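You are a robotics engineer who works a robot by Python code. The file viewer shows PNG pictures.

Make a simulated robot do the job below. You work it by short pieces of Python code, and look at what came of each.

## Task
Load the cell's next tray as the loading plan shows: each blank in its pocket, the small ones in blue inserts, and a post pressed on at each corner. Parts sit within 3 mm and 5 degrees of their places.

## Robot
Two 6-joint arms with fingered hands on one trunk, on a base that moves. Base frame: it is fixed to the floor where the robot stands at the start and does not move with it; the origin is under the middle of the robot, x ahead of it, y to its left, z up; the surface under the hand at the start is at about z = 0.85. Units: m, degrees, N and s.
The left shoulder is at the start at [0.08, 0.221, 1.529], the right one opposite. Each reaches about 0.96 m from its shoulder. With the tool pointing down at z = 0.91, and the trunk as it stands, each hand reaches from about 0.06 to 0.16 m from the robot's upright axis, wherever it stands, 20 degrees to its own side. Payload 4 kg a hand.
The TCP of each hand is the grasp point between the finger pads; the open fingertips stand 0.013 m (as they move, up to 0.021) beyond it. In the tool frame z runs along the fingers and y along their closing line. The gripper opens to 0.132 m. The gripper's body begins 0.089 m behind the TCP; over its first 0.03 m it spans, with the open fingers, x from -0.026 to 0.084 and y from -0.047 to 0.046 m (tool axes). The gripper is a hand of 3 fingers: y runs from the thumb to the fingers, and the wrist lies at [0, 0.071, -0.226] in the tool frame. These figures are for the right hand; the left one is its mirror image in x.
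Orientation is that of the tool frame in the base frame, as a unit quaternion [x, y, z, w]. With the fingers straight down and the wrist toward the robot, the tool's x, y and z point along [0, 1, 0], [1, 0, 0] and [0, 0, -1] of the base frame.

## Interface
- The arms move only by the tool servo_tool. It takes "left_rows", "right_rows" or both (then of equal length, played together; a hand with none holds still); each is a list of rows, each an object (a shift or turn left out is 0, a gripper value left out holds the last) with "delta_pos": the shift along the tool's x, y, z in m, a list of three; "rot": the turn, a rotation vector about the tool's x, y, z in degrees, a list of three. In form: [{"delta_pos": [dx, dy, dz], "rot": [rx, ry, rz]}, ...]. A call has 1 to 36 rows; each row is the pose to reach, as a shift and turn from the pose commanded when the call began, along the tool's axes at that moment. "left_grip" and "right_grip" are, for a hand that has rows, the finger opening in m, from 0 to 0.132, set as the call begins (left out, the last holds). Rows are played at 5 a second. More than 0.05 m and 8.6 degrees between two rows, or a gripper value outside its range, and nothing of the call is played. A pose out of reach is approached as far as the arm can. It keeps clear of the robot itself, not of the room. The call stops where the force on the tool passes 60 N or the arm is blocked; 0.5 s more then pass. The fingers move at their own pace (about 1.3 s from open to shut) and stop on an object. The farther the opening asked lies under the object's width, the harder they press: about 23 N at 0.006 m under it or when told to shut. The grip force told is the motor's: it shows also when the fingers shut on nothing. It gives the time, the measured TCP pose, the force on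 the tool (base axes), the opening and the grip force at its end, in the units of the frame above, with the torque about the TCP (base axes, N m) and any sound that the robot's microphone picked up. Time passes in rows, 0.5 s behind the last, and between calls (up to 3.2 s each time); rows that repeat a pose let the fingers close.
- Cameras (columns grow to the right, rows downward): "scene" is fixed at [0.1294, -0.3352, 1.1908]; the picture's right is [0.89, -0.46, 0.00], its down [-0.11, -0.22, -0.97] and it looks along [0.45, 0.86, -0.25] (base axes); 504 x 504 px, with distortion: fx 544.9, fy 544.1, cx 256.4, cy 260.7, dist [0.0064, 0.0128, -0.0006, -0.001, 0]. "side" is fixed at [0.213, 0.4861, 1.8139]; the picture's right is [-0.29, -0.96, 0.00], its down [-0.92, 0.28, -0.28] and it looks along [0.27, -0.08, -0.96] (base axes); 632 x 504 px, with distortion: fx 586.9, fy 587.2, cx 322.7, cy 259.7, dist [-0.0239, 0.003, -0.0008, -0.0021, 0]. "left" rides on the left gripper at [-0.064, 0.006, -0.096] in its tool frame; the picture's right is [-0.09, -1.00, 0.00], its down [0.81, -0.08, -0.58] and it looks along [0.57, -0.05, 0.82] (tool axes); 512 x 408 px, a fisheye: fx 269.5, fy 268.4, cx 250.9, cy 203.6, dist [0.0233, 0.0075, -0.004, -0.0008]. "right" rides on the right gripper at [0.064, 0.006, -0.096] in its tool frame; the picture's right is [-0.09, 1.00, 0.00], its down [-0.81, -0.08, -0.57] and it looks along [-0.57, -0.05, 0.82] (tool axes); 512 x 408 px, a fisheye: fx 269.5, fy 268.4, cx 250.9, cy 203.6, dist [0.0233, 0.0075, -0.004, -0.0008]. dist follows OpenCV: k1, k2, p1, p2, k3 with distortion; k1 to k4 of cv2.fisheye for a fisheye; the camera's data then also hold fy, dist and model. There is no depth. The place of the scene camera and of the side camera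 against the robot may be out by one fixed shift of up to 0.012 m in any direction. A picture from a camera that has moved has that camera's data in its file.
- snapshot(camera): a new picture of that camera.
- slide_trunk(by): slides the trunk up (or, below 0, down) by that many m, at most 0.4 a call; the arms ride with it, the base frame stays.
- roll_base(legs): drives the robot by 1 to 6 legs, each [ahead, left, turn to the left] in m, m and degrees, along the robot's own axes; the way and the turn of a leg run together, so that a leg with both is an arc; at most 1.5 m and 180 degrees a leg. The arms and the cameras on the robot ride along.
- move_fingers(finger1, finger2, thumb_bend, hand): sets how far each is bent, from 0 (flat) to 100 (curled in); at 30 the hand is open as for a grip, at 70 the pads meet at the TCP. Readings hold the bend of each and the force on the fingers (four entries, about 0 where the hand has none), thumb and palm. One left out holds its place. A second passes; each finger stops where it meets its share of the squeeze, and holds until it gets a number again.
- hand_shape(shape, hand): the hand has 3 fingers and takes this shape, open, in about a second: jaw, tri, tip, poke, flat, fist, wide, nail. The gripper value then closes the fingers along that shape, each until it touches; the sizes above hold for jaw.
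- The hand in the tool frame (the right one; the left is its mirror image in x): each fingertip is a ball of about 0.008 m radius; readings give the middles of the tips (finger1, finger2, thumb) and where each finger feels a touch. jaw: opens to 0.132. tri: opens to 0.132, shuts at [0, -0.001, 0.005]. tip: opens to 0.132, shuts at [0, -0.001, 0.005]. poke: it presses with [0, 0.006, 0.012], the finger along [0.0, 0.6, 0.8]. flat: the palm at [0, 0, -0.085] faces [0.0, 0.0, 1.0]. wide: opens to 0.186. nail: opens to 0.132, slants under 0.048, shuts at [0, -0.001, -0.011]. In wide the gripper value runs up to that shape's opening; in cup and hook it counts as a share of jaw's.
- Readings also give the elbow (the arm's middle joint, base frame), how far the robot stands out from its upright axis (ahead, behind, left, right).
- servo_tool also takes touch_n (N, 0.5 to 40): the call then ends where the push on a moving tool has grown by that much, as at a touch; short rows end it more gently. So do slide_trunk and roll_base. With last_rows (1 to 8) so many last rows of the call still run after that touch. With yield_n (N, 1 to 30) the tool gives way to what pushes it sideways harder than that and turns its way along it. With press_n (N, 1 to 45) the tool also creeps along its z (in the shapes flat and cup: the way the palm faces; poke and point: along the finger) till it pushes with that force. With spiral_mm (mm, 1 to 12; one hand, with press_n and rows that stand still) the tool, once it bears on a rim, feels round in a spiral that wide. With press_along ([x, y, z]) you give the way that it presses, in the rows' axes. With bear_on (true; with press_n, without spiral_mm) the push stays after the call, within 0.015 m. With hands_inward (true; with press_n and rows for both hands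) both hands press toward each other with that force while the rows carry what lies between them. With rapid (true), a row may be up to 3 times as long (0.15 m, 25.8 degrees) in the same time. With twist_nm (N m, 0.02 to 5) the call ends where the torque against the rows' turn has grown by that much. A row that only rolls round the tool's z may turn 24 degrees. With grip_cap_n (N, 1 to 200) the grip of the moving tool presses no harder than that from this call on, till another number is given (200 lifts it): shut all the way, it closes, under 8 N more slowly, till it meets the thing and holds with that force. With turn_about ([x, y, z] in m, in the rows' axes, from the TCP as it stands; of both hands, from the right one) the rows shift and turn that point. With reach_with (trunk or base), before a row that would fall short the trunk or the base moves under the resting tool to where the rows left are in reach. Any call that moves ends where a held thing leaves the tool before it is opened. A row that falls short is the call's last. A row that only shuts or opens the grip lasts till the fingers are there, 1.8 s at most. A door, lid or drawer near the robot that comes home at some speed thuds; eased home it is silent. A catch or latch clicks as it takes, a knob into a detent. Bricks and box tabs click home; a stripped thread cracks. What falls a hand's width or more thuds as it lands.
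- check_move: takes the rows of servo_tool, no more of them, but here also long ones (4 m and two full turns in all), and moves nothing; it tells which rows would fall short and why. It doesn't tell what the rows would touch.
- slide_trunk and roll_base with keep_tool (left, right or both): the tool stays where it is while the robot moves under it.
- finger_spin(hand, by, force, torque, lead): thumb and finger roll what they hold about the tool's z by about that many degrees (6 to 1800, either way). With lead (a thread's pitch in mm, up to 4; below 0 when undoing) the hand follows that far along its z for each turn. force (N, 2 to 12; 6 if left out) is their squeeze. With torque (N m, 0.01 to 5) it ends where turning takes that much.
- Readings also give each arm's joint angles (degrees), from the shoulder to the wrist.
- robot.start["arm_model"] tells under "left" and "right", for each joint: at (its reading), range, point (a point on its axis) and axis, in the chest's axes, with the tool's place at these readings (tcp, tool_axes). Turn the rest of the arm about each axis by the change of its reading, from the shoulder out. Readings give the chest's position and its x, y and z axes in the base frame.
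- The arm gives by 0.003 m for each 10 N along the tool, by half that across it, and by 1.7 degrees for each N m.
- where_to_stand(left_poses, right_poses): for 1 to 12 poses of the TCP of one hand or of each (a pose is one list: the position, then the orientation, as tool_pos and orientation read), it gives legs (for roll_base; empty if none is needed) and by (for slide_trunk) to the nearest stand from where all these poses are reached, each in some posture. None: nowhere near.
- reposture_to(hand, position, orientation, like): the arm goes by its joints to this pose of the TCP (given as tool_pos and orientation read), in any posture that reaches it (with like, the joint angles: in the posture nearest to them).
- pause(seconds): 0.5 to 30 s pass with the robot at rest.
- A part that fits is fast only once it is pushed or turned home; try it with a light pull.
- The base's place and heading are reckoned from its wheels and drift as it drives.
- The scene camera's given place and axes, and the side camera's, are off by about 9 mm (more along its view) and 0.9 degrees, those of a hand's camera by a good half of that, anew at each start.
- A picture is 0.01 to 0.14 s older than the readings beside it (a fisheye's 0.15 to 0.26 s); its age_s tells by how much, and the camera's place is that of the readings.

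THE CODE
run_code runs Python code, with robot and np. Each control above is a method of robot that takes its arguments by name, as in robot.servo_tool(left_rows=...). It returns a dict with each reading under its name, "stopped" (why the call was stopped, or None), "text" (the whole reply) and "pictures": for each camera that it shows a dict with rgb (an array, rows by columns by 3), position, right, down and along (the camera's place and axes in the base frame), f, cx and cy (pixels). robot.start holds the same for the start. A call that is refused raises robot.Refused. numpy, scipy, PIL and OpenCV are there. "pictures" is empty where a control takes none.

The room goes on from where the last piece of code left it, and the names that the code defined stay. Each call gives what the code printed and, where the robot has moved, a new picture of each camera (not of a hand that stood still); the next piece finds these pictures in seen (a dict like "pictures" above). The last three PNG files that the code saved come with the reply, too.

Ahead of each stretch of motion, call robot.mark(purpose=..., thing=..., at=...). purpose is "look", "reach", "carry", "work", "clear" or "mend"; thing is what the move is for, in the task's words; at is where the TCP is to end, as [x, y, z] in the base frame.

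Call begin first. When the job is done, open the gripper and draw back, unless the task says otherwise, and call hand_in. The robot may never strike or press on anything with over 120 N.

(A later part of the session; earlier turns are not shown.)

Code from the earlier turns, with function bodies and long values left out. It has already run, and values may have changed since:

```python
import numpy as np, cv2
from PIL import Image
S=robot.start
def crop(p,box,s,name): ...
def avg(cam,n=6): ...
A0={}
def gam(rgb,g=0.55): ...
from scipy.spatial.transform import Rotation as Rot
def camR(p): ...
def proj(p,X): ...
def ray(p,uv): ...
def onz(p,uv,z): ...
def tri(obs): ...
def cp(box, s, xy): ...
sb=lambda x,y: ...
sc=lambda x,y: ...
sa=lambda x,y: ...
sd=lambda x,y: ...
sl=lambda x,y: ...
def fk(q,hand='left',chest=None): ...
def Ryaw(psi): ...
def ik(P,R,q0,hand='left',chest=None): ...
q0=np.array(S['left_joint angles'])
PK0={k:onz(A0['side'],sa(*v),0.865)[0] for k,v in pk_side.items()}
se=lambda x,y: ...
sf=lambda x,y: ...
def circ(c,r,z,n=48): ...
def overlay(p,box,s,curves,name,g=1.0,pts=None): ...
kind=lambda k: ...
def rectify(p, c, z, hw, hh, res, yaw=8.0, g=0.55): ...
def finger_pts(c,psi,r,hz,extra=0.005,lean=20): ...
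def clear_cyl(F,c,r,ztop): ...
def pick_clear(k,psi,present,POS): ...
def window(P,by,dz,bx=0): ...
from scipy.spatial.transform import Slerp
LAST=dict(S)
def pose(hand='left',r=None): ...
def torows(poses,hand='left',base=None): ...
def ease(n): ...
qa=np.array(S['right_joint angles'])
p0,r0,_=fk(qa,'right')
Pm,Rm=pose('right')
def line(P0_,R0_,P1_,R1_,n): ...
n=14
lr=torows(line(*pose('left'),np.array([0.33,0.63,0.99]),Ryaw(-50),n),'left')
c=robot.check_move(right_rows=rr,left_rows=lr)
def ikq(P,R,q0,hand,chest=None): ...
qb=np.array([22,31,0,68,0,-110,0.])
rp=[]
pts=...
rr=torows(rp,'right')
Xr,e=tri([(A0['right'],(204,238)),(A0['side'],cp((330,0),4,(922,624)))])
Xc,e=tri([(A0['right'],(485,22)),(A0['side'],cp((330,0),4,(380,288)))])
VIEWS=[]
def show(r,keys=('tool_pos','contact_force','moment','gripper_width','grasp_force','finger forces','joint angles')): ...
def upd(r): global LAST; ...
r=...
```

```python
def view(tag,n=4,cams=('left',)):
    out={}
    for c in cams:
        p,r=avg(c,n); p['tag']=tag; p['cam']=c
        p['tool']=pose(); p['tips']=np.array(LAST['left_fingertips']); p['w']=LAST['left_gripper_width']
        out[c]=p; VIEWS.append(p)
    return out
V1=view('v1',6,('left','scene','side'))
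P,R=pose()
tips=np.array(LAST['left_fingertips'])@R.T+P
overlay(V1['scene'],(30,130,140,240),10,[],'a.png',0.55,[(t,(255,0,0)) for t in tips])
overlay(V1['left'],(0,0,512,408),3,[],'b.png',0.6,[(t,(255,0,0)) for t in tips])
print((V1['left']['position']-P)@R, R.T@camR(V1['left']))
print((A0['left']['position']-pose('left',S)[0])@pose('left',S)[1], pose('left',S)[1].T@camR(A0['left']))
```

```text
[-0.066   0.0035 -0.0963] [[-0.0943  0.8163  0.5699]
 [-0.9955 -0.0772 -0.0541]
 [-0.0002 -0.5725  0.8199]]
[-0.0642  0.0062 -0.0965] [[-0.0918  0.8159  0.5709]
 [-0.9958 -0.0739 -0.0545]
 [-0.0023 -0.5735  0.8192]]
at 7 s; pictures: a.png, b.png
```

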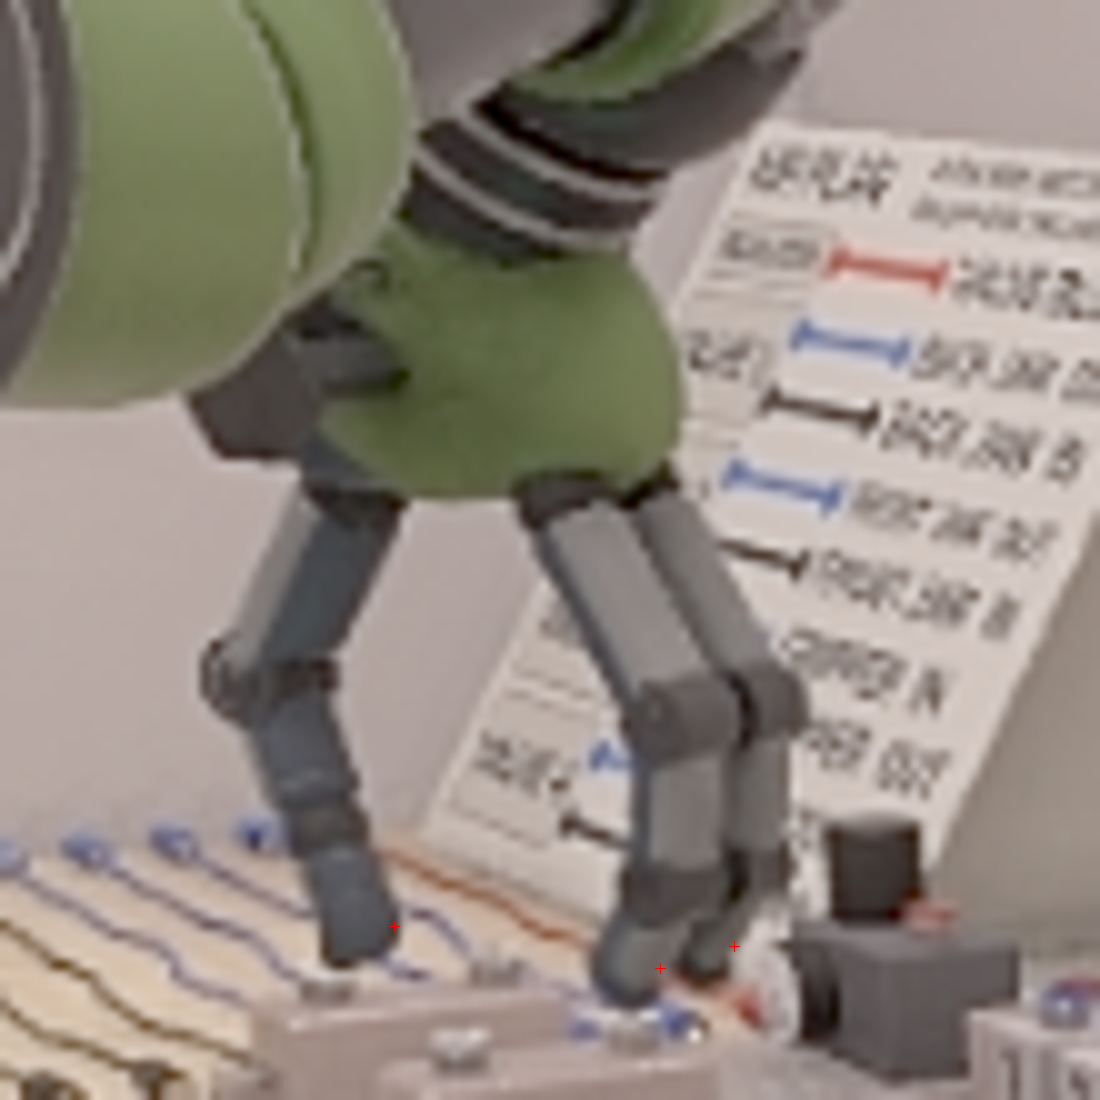

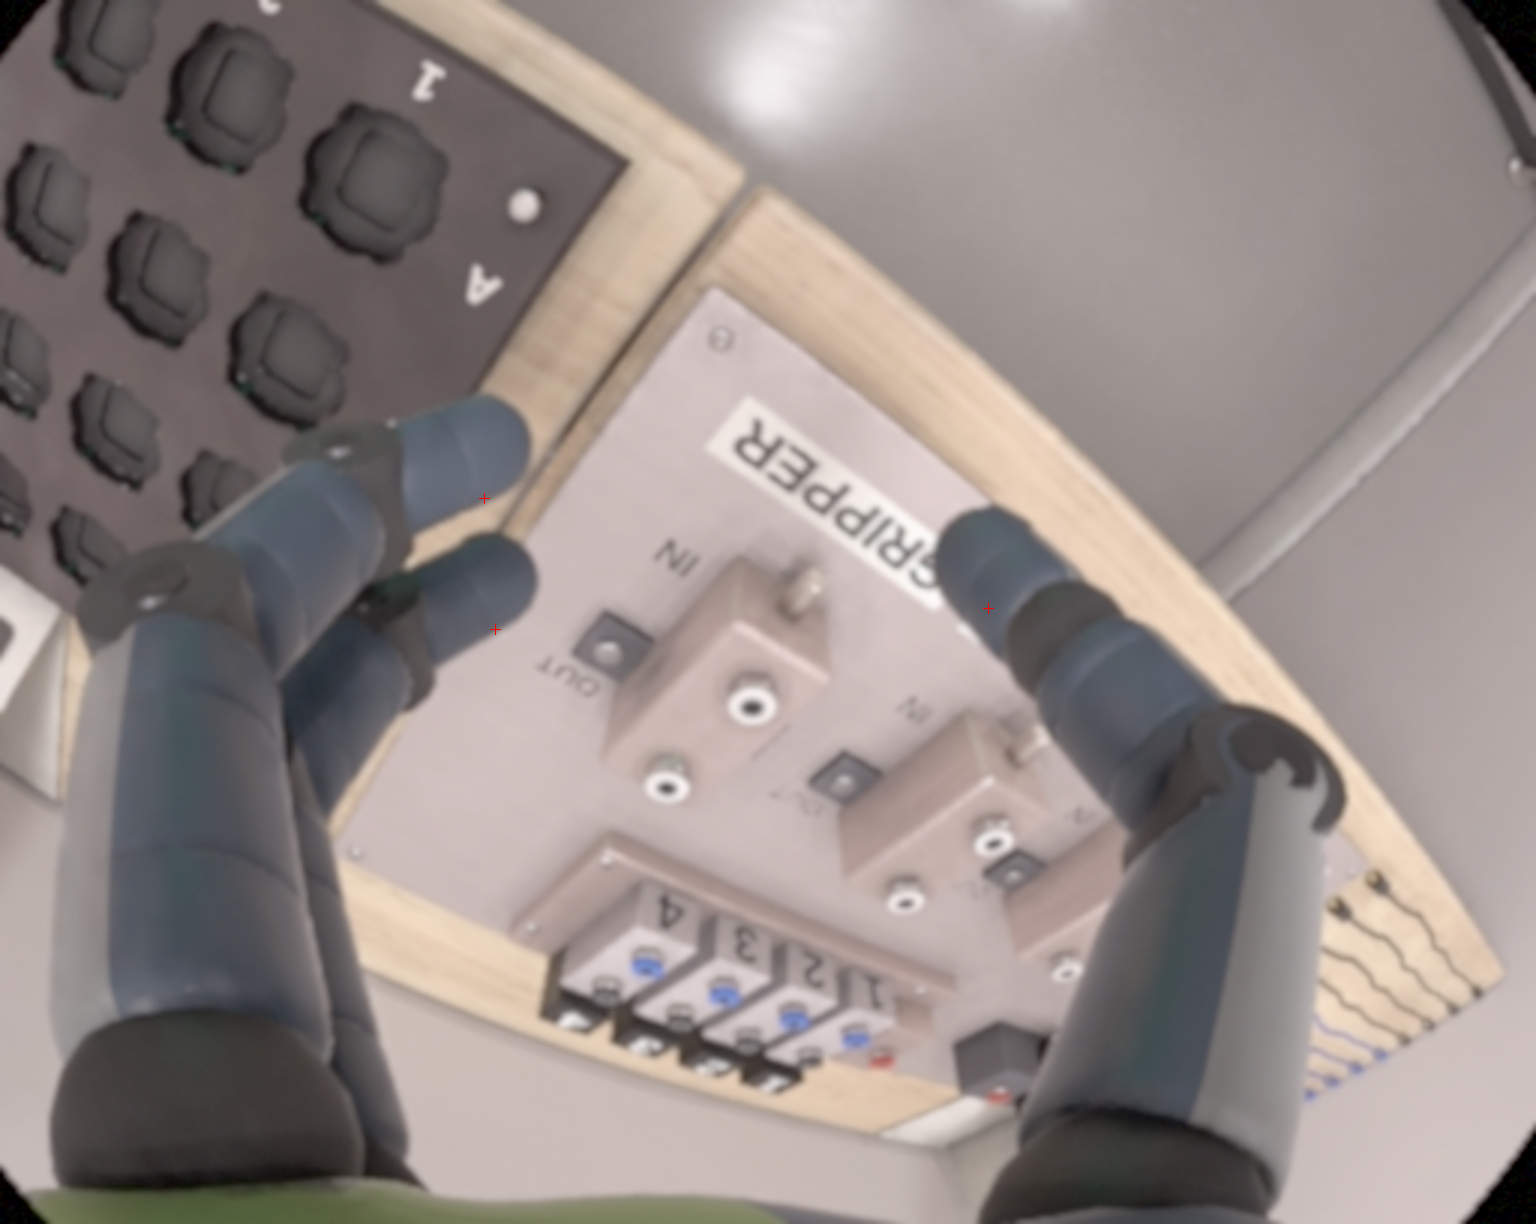

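```python
r=robot.snapshot(camera='left'); print(r.keys(), r['pictures']['left']['position'], V1['left']['position'], seen['left']['position'])
# pose of the resting tool from the picture's camera data (the roll's own reading was taken while still swaying)
TC0=np.array([-0.0642,0.0062,-0.0962]); RC0=pose('left',S)[1].T@camR(A0['left'])
def tool_from_pic(p):
    R=camR(p)@RC0.T; return p['position']-R@TC0,R
Pn,Rn=tool_from_pic(r['pictures']['left']); print(Pn,pose()[0])
def go(P1,psi,n=None,grip=None,base=None,**kw):
    P0_,R0_=base or pose(); R1=Ryaw(psi)
    d=np.linalg.norm(np.array(P1)-P0_); a=np.degrees(Rot.from_matrix(R0_.T@R1).magnitude())
    n=n or int(max(2,np.ceil(max(d/0.03,a/6.5))))
    rows=torows(line(P0_,R0_,P1,R1,n),base=(P0_,R0_))
    if grip is not None: kw['left_grip']=grip
    r=upd(robot.servo_tool(left_rows=rows,**kw)); show(r); return r
robot.mark(purpose='reach',thing='first aluminium blank',at=[0.433,0.38,0.93])
r=go([0.40,0.69,0.98],-85,grip=0.044,base=(Pn,Rn))
V2=view('v2',6,('left','scene','side'))
print(tool_from_pic(V2['left'])[0],pose()[0])
```

```text
dict_keys(['stopped', 'text', 'taken', 'pictures']) [0.2809 0.7812 1.0875] [0.2809 0.7812 1.0875] [0.2809 0.7812 1.0875]
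[0.3258 0.8275 0.9913] [0.3289 0.8267 0.9913]
t 8.6 stopped: None | psi -85.07 tilt [-0.01  0.23] {'tool_pos': [0.4021, 0.6887, 0.9797], 'contact_force': [0.1, -0.5, -0.6], 'moment': [0.0, 0.0, -0.01], 'gripper_width': 0.0437, 'grasp_force': 0.1, 'finger forces': [0.0, 0.0, 0.1, 0.0, 0.0, 0.0], 'joint angles': [31.3, 0.8, 0.0, 104.2, -35.3, -85.2, -119.8]}
   >> left joints allow a turn about the tool's z of: [40.0, -50.0]
[0.4035 0.6877 0.981 ] [0.4021 0.6887 0.9797]
at 9 s; pictures: scene, left, side
```

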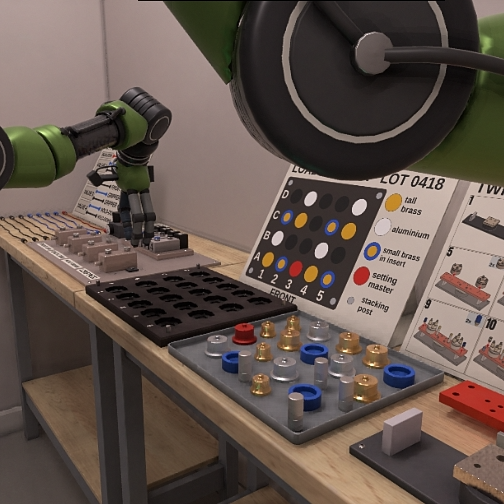

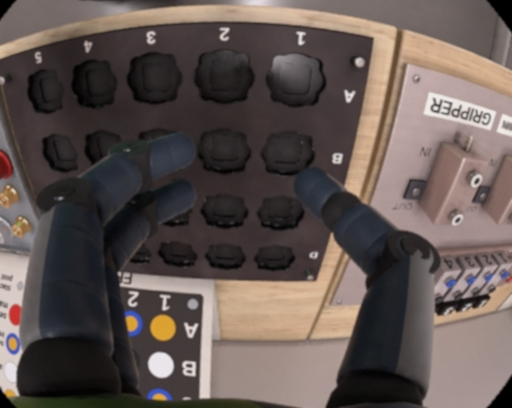

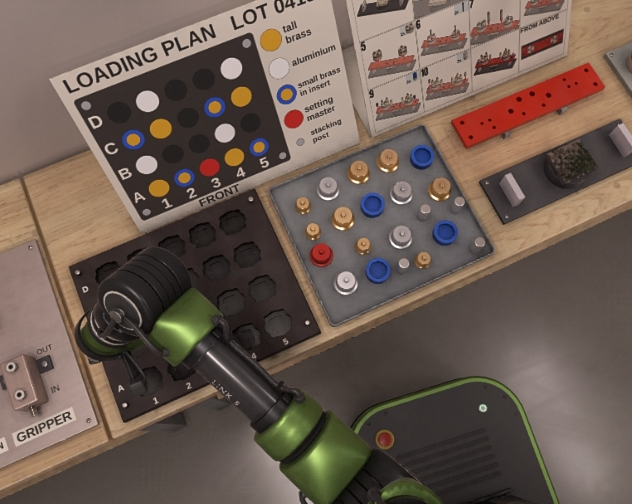

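```python
TCEN=np.mean([PK0[k] for k in PK0],0)
Image.fromarray(rectify(V2['left'],TCEN,0.865,0.19,0.16,0.00025,g=0.5)).save('a.png')
Image.fromarray(rectify(V2['left'],PK0['A2']+[0.004,-0.028,0],0.865,0.062,0.035,0.00008,g=0.5)).save('b.png')
comb=rectify(V1['side'],TCEN,0.865,0.19,0.16,0.00025,g=0.5); c2=rectify(V2['side'],TCEN,0.865,0.19,0.16,0.00025,g=0.5)
comb[1080:,:330]=c2[1080:,:330]
Image.fromarray(comb).save('c.png')
```

```text
at 9 s; pictures: a.png, b.png, c.png
```

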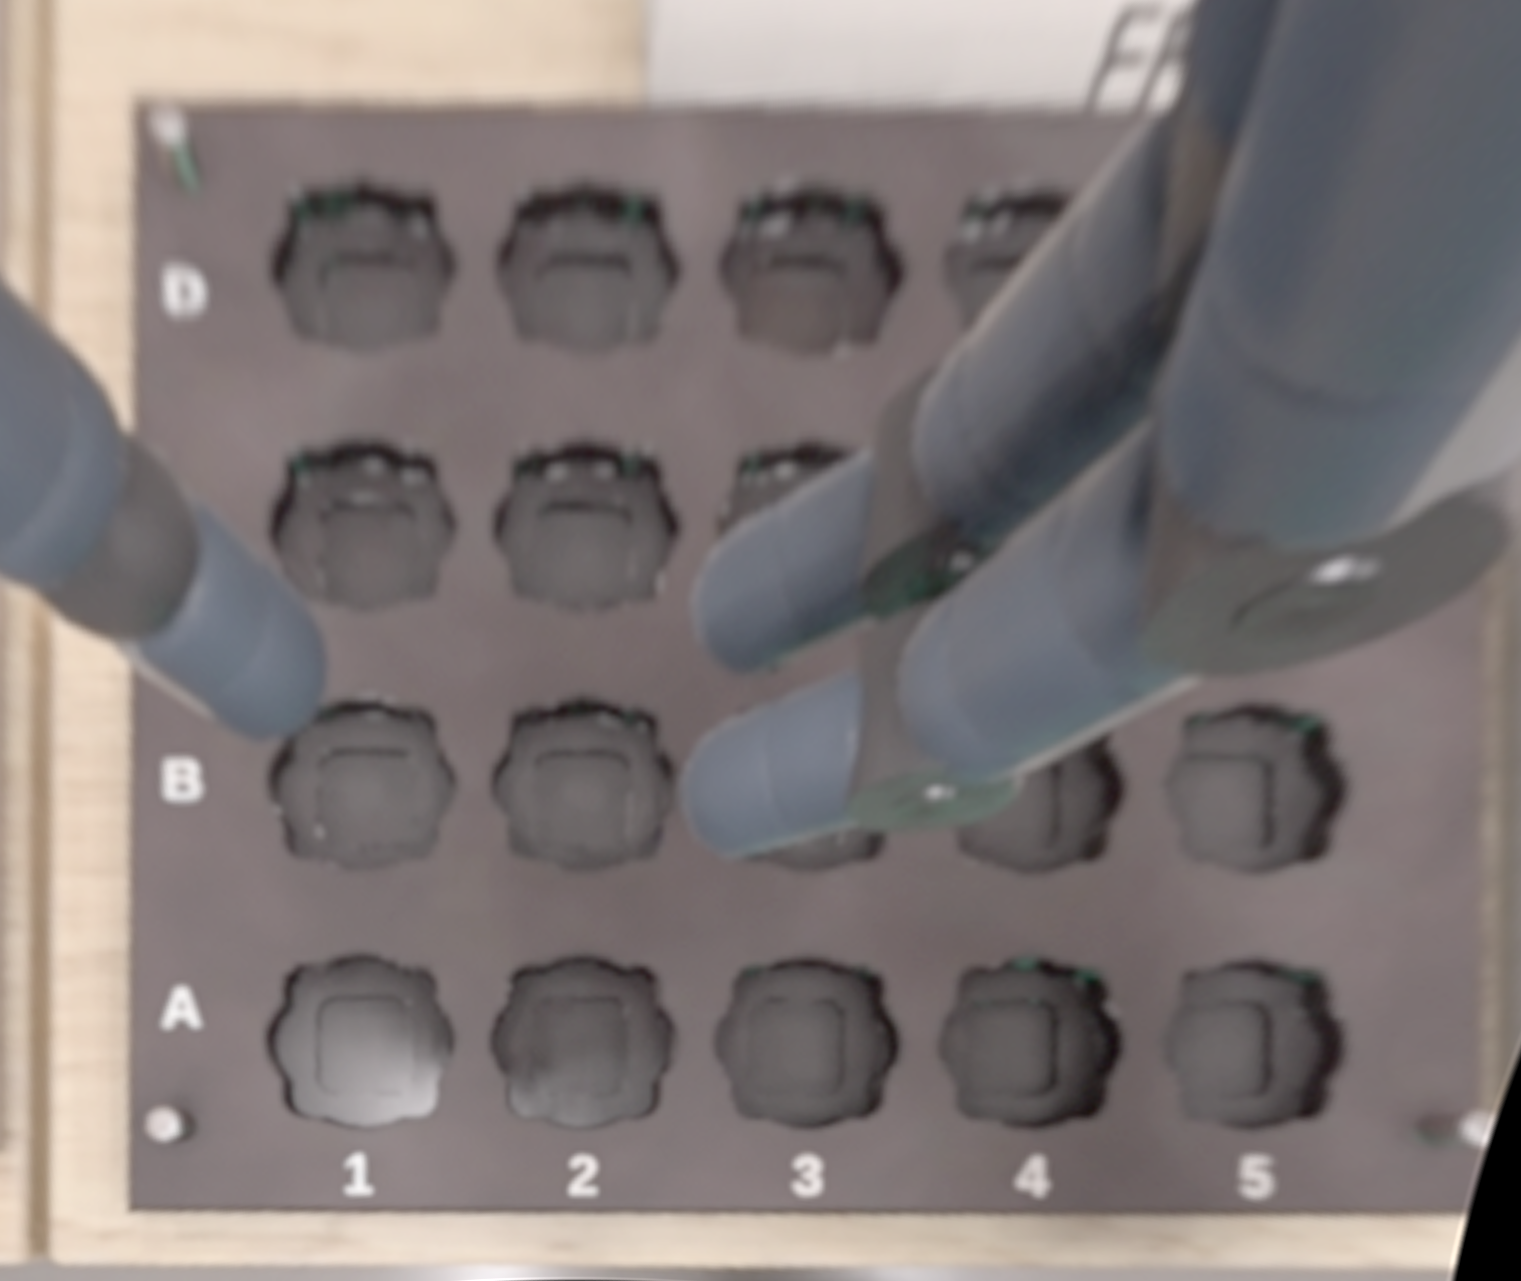

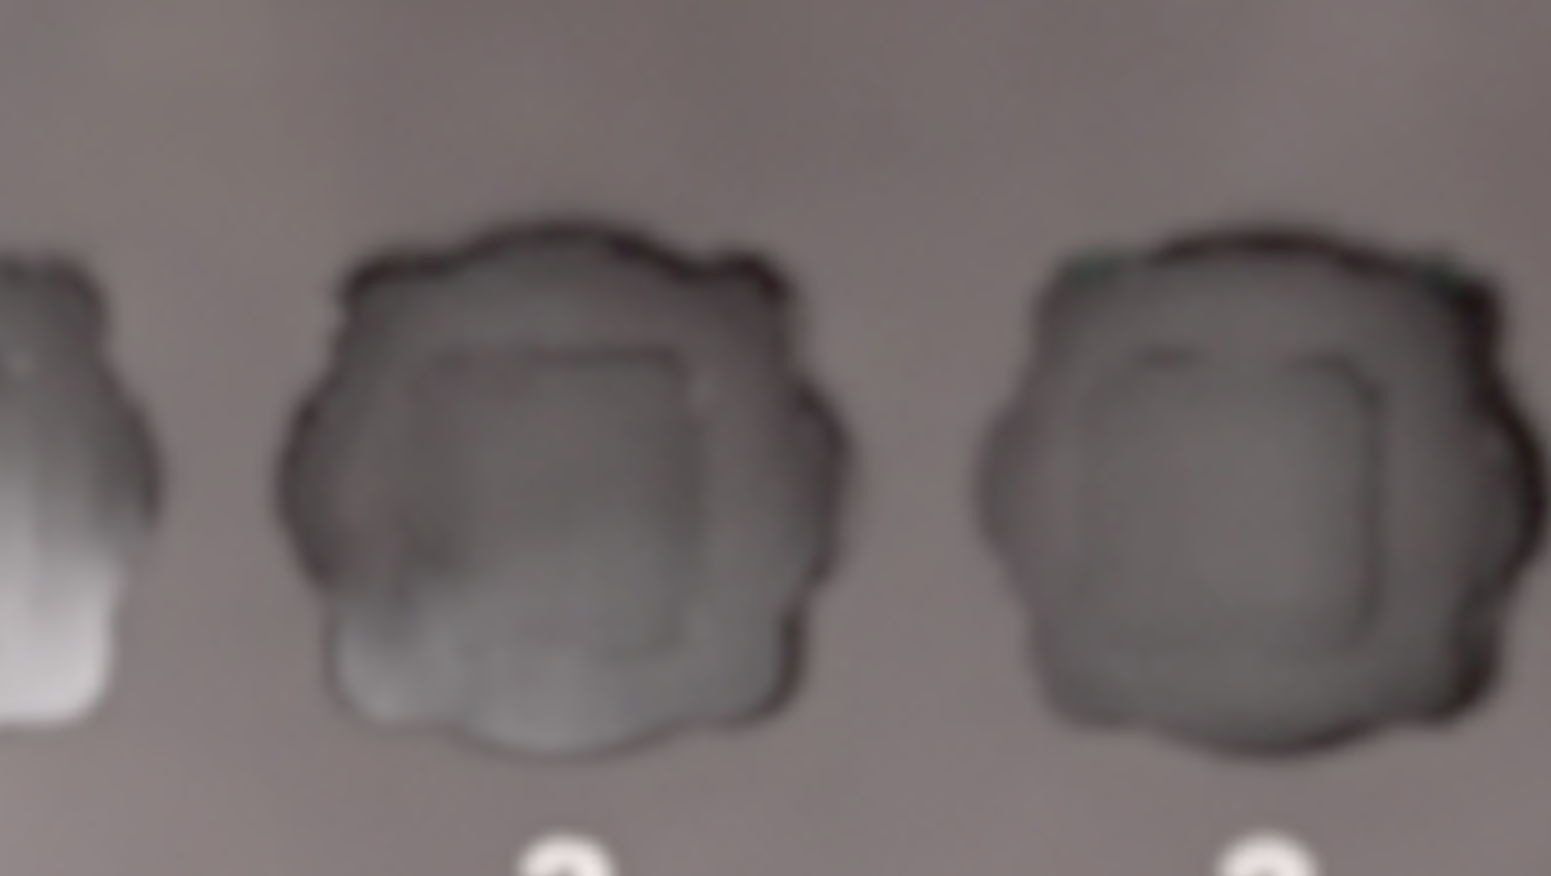

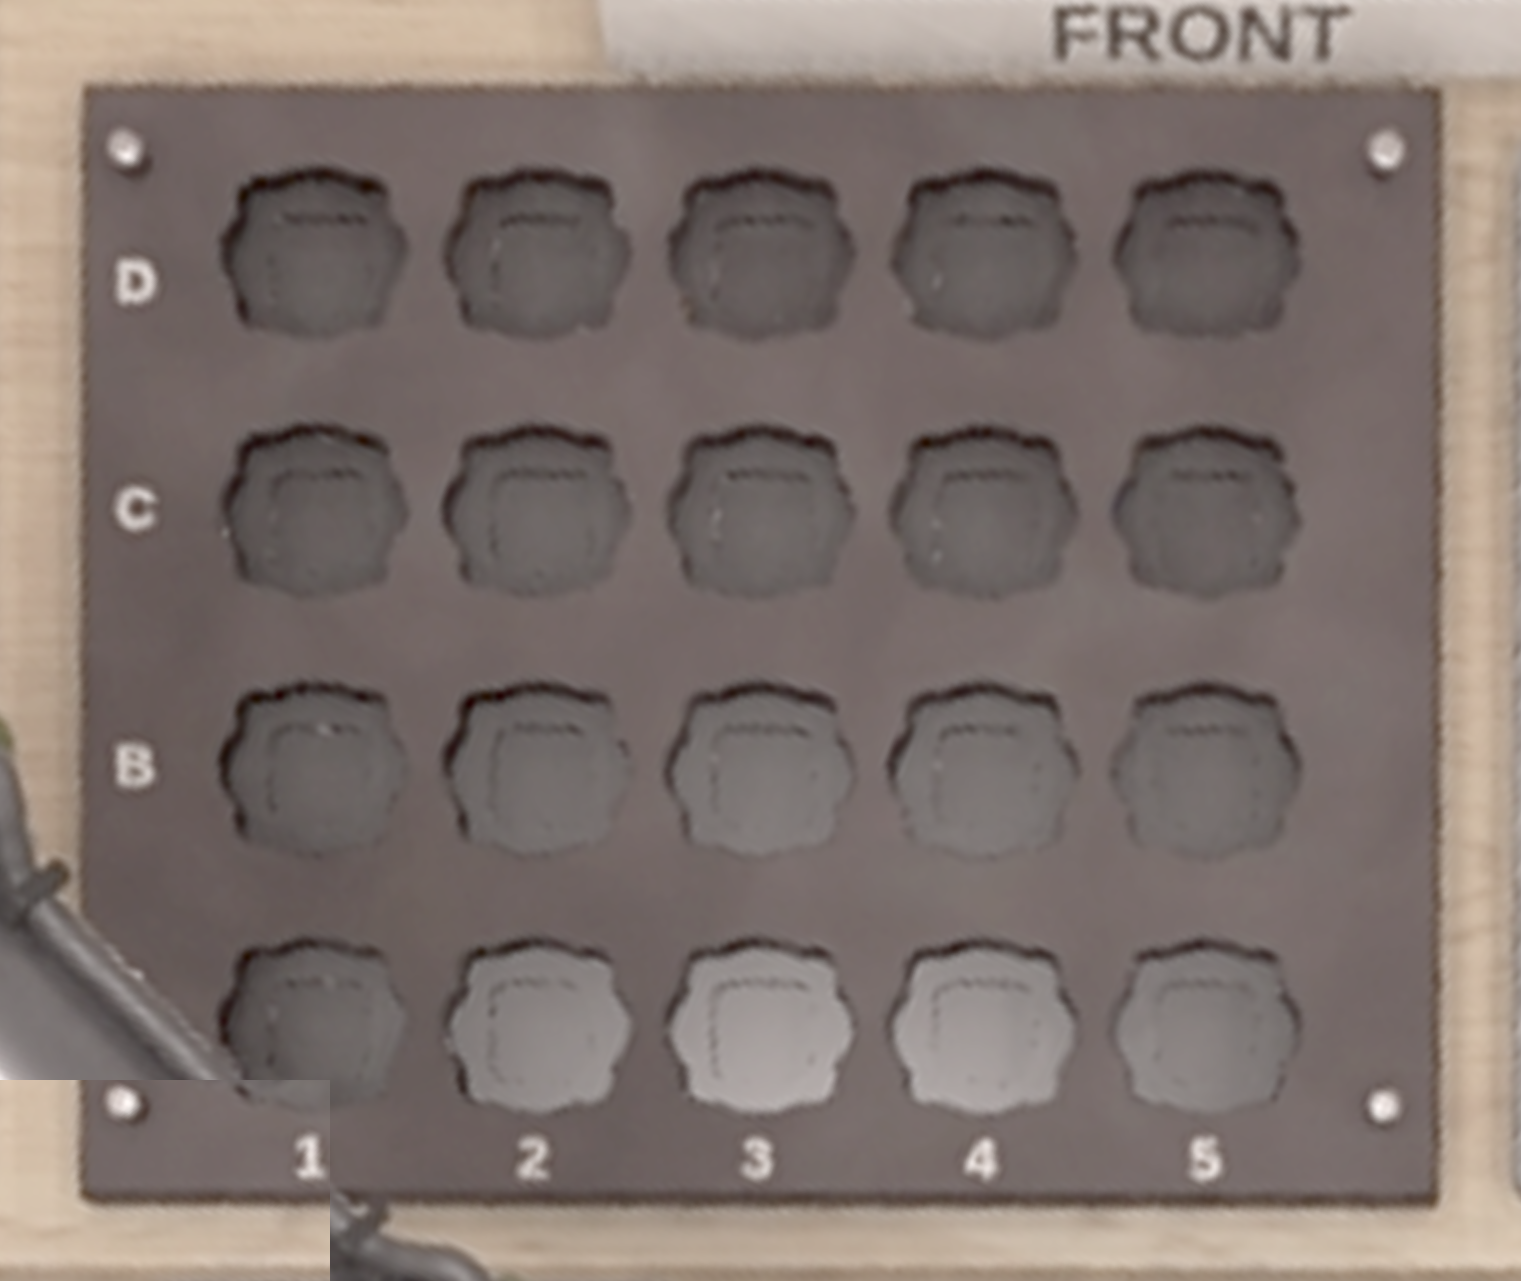

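```python
CMD=[np.array([0.40,0.69,0.98]),Ryaw(-85)]
LOG=[]
def play(poses,grip=None,**kw):
    global CMD
    rows=torows(poses,base=tuple(CMD))
    if grip is not None: kw['left_grip']=grip
    r=upd(robot.servo_tool(left_rows=rows,**kw)); show(r)
    CMD=[np.array(poses[-1][0],float),np.array(poses[-1][1])]
    LOG.append((CMD[0].copy(),CMD[1].copy(),r))
    return r
def goto(P1,psi,n=None,grip=None,**kw):
    R1=Ryaw(psi); d=np.linalg.norm(np.array(P1)-CMD[0]); a=np.degrees(Rot.from_matrix(CMD[1].T@R1).magnitude())
    n=n or int(max(2,np.ceil(max(d/0.03,a/6.5))))
    return play(line(CMD[0],CMD[1],P1,R1,n),grip,**kw)
_view=view
def view(tag,n=4,cams=('left',)):
    o=_view(tag,n,cams)
    for p in o.values(): p['cmd']=(CMD[0].copy(),CMD[1].copy())
    return o
for p in V2.values(): p['cmd']=(CMD[0].copy(),CMD[1].copy())
r=goto([0.42,0.53,0.955],-117)
V3=view('v3',6,('left','scene','side')); print(tool_from_pic(V3['left'])[0])
r=goto([0.432,0.372,0.925],-145)
V4=view('v4',6,('left','scene','side')); print(tool_from_pic(V4['left'])[0])
crop(gam(V3['left']['rgb'],.6),(0,0,512,408),3,'a.png')
crop(gam(V4['left']['rgb'],.6),(0,0,512,408),3,'b.png')
P,R=pose(); tips=np.array(LAST['left_fingertips'])@R.T+P
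overlay(V4['scene'],(140,200,320,380),7,[],'c.png',0.6,[(t,(255,0,0)) for t in tips])
```

```text
t 10.5 stopped: None | psi -116.96 tilt [ 0. -0.] {'tool_pos': [0.4211, 0.5284, 0.9555], 'contact_force': [0.0, 0.3, -0.3], 'moment': [-0.03, -0.02, 0.02], 'gripper_width': 0.0437, 'grasp_force': 0.1, 'finger forces': [0.0, 0.0, 0.0, 0.1, 0.0, 0.0], 'joint angles': [8.8, -10.7, 0.0, 111.6, -32.3, -76.9, -125.3]}
   >> left joints allow a turn about the tool's z of: [40.0, -60.0]
[0.4214 0.5276 0.954 ]
t 13.1 stopped: None | psi -145.03 tilt [-0.15 -0.05] {'tool_pos': [0.4346, 0.3715, 0.9226], 'contact_force': [-0.5, 0.0, 0.9], 'moment': [0.03, 0.02, -0.02], 'gripper_width': 0.0437, 'grasp_force': 0.0, 'finger forces': [0.0, 0.1, 0.0, 0.0, 0.0, 0.0], 'joint angles': [-16.3, -11.4, 0.0, 107.1, -31.9, -71.0, -124.9]}
   >> left joints allow a turn about the tool's z of: [30.0, -70.0]
[0.4352 0.3715 0.9234]
at 13 s; pictures: scene, left, side, a.png, b.png, c.png
```

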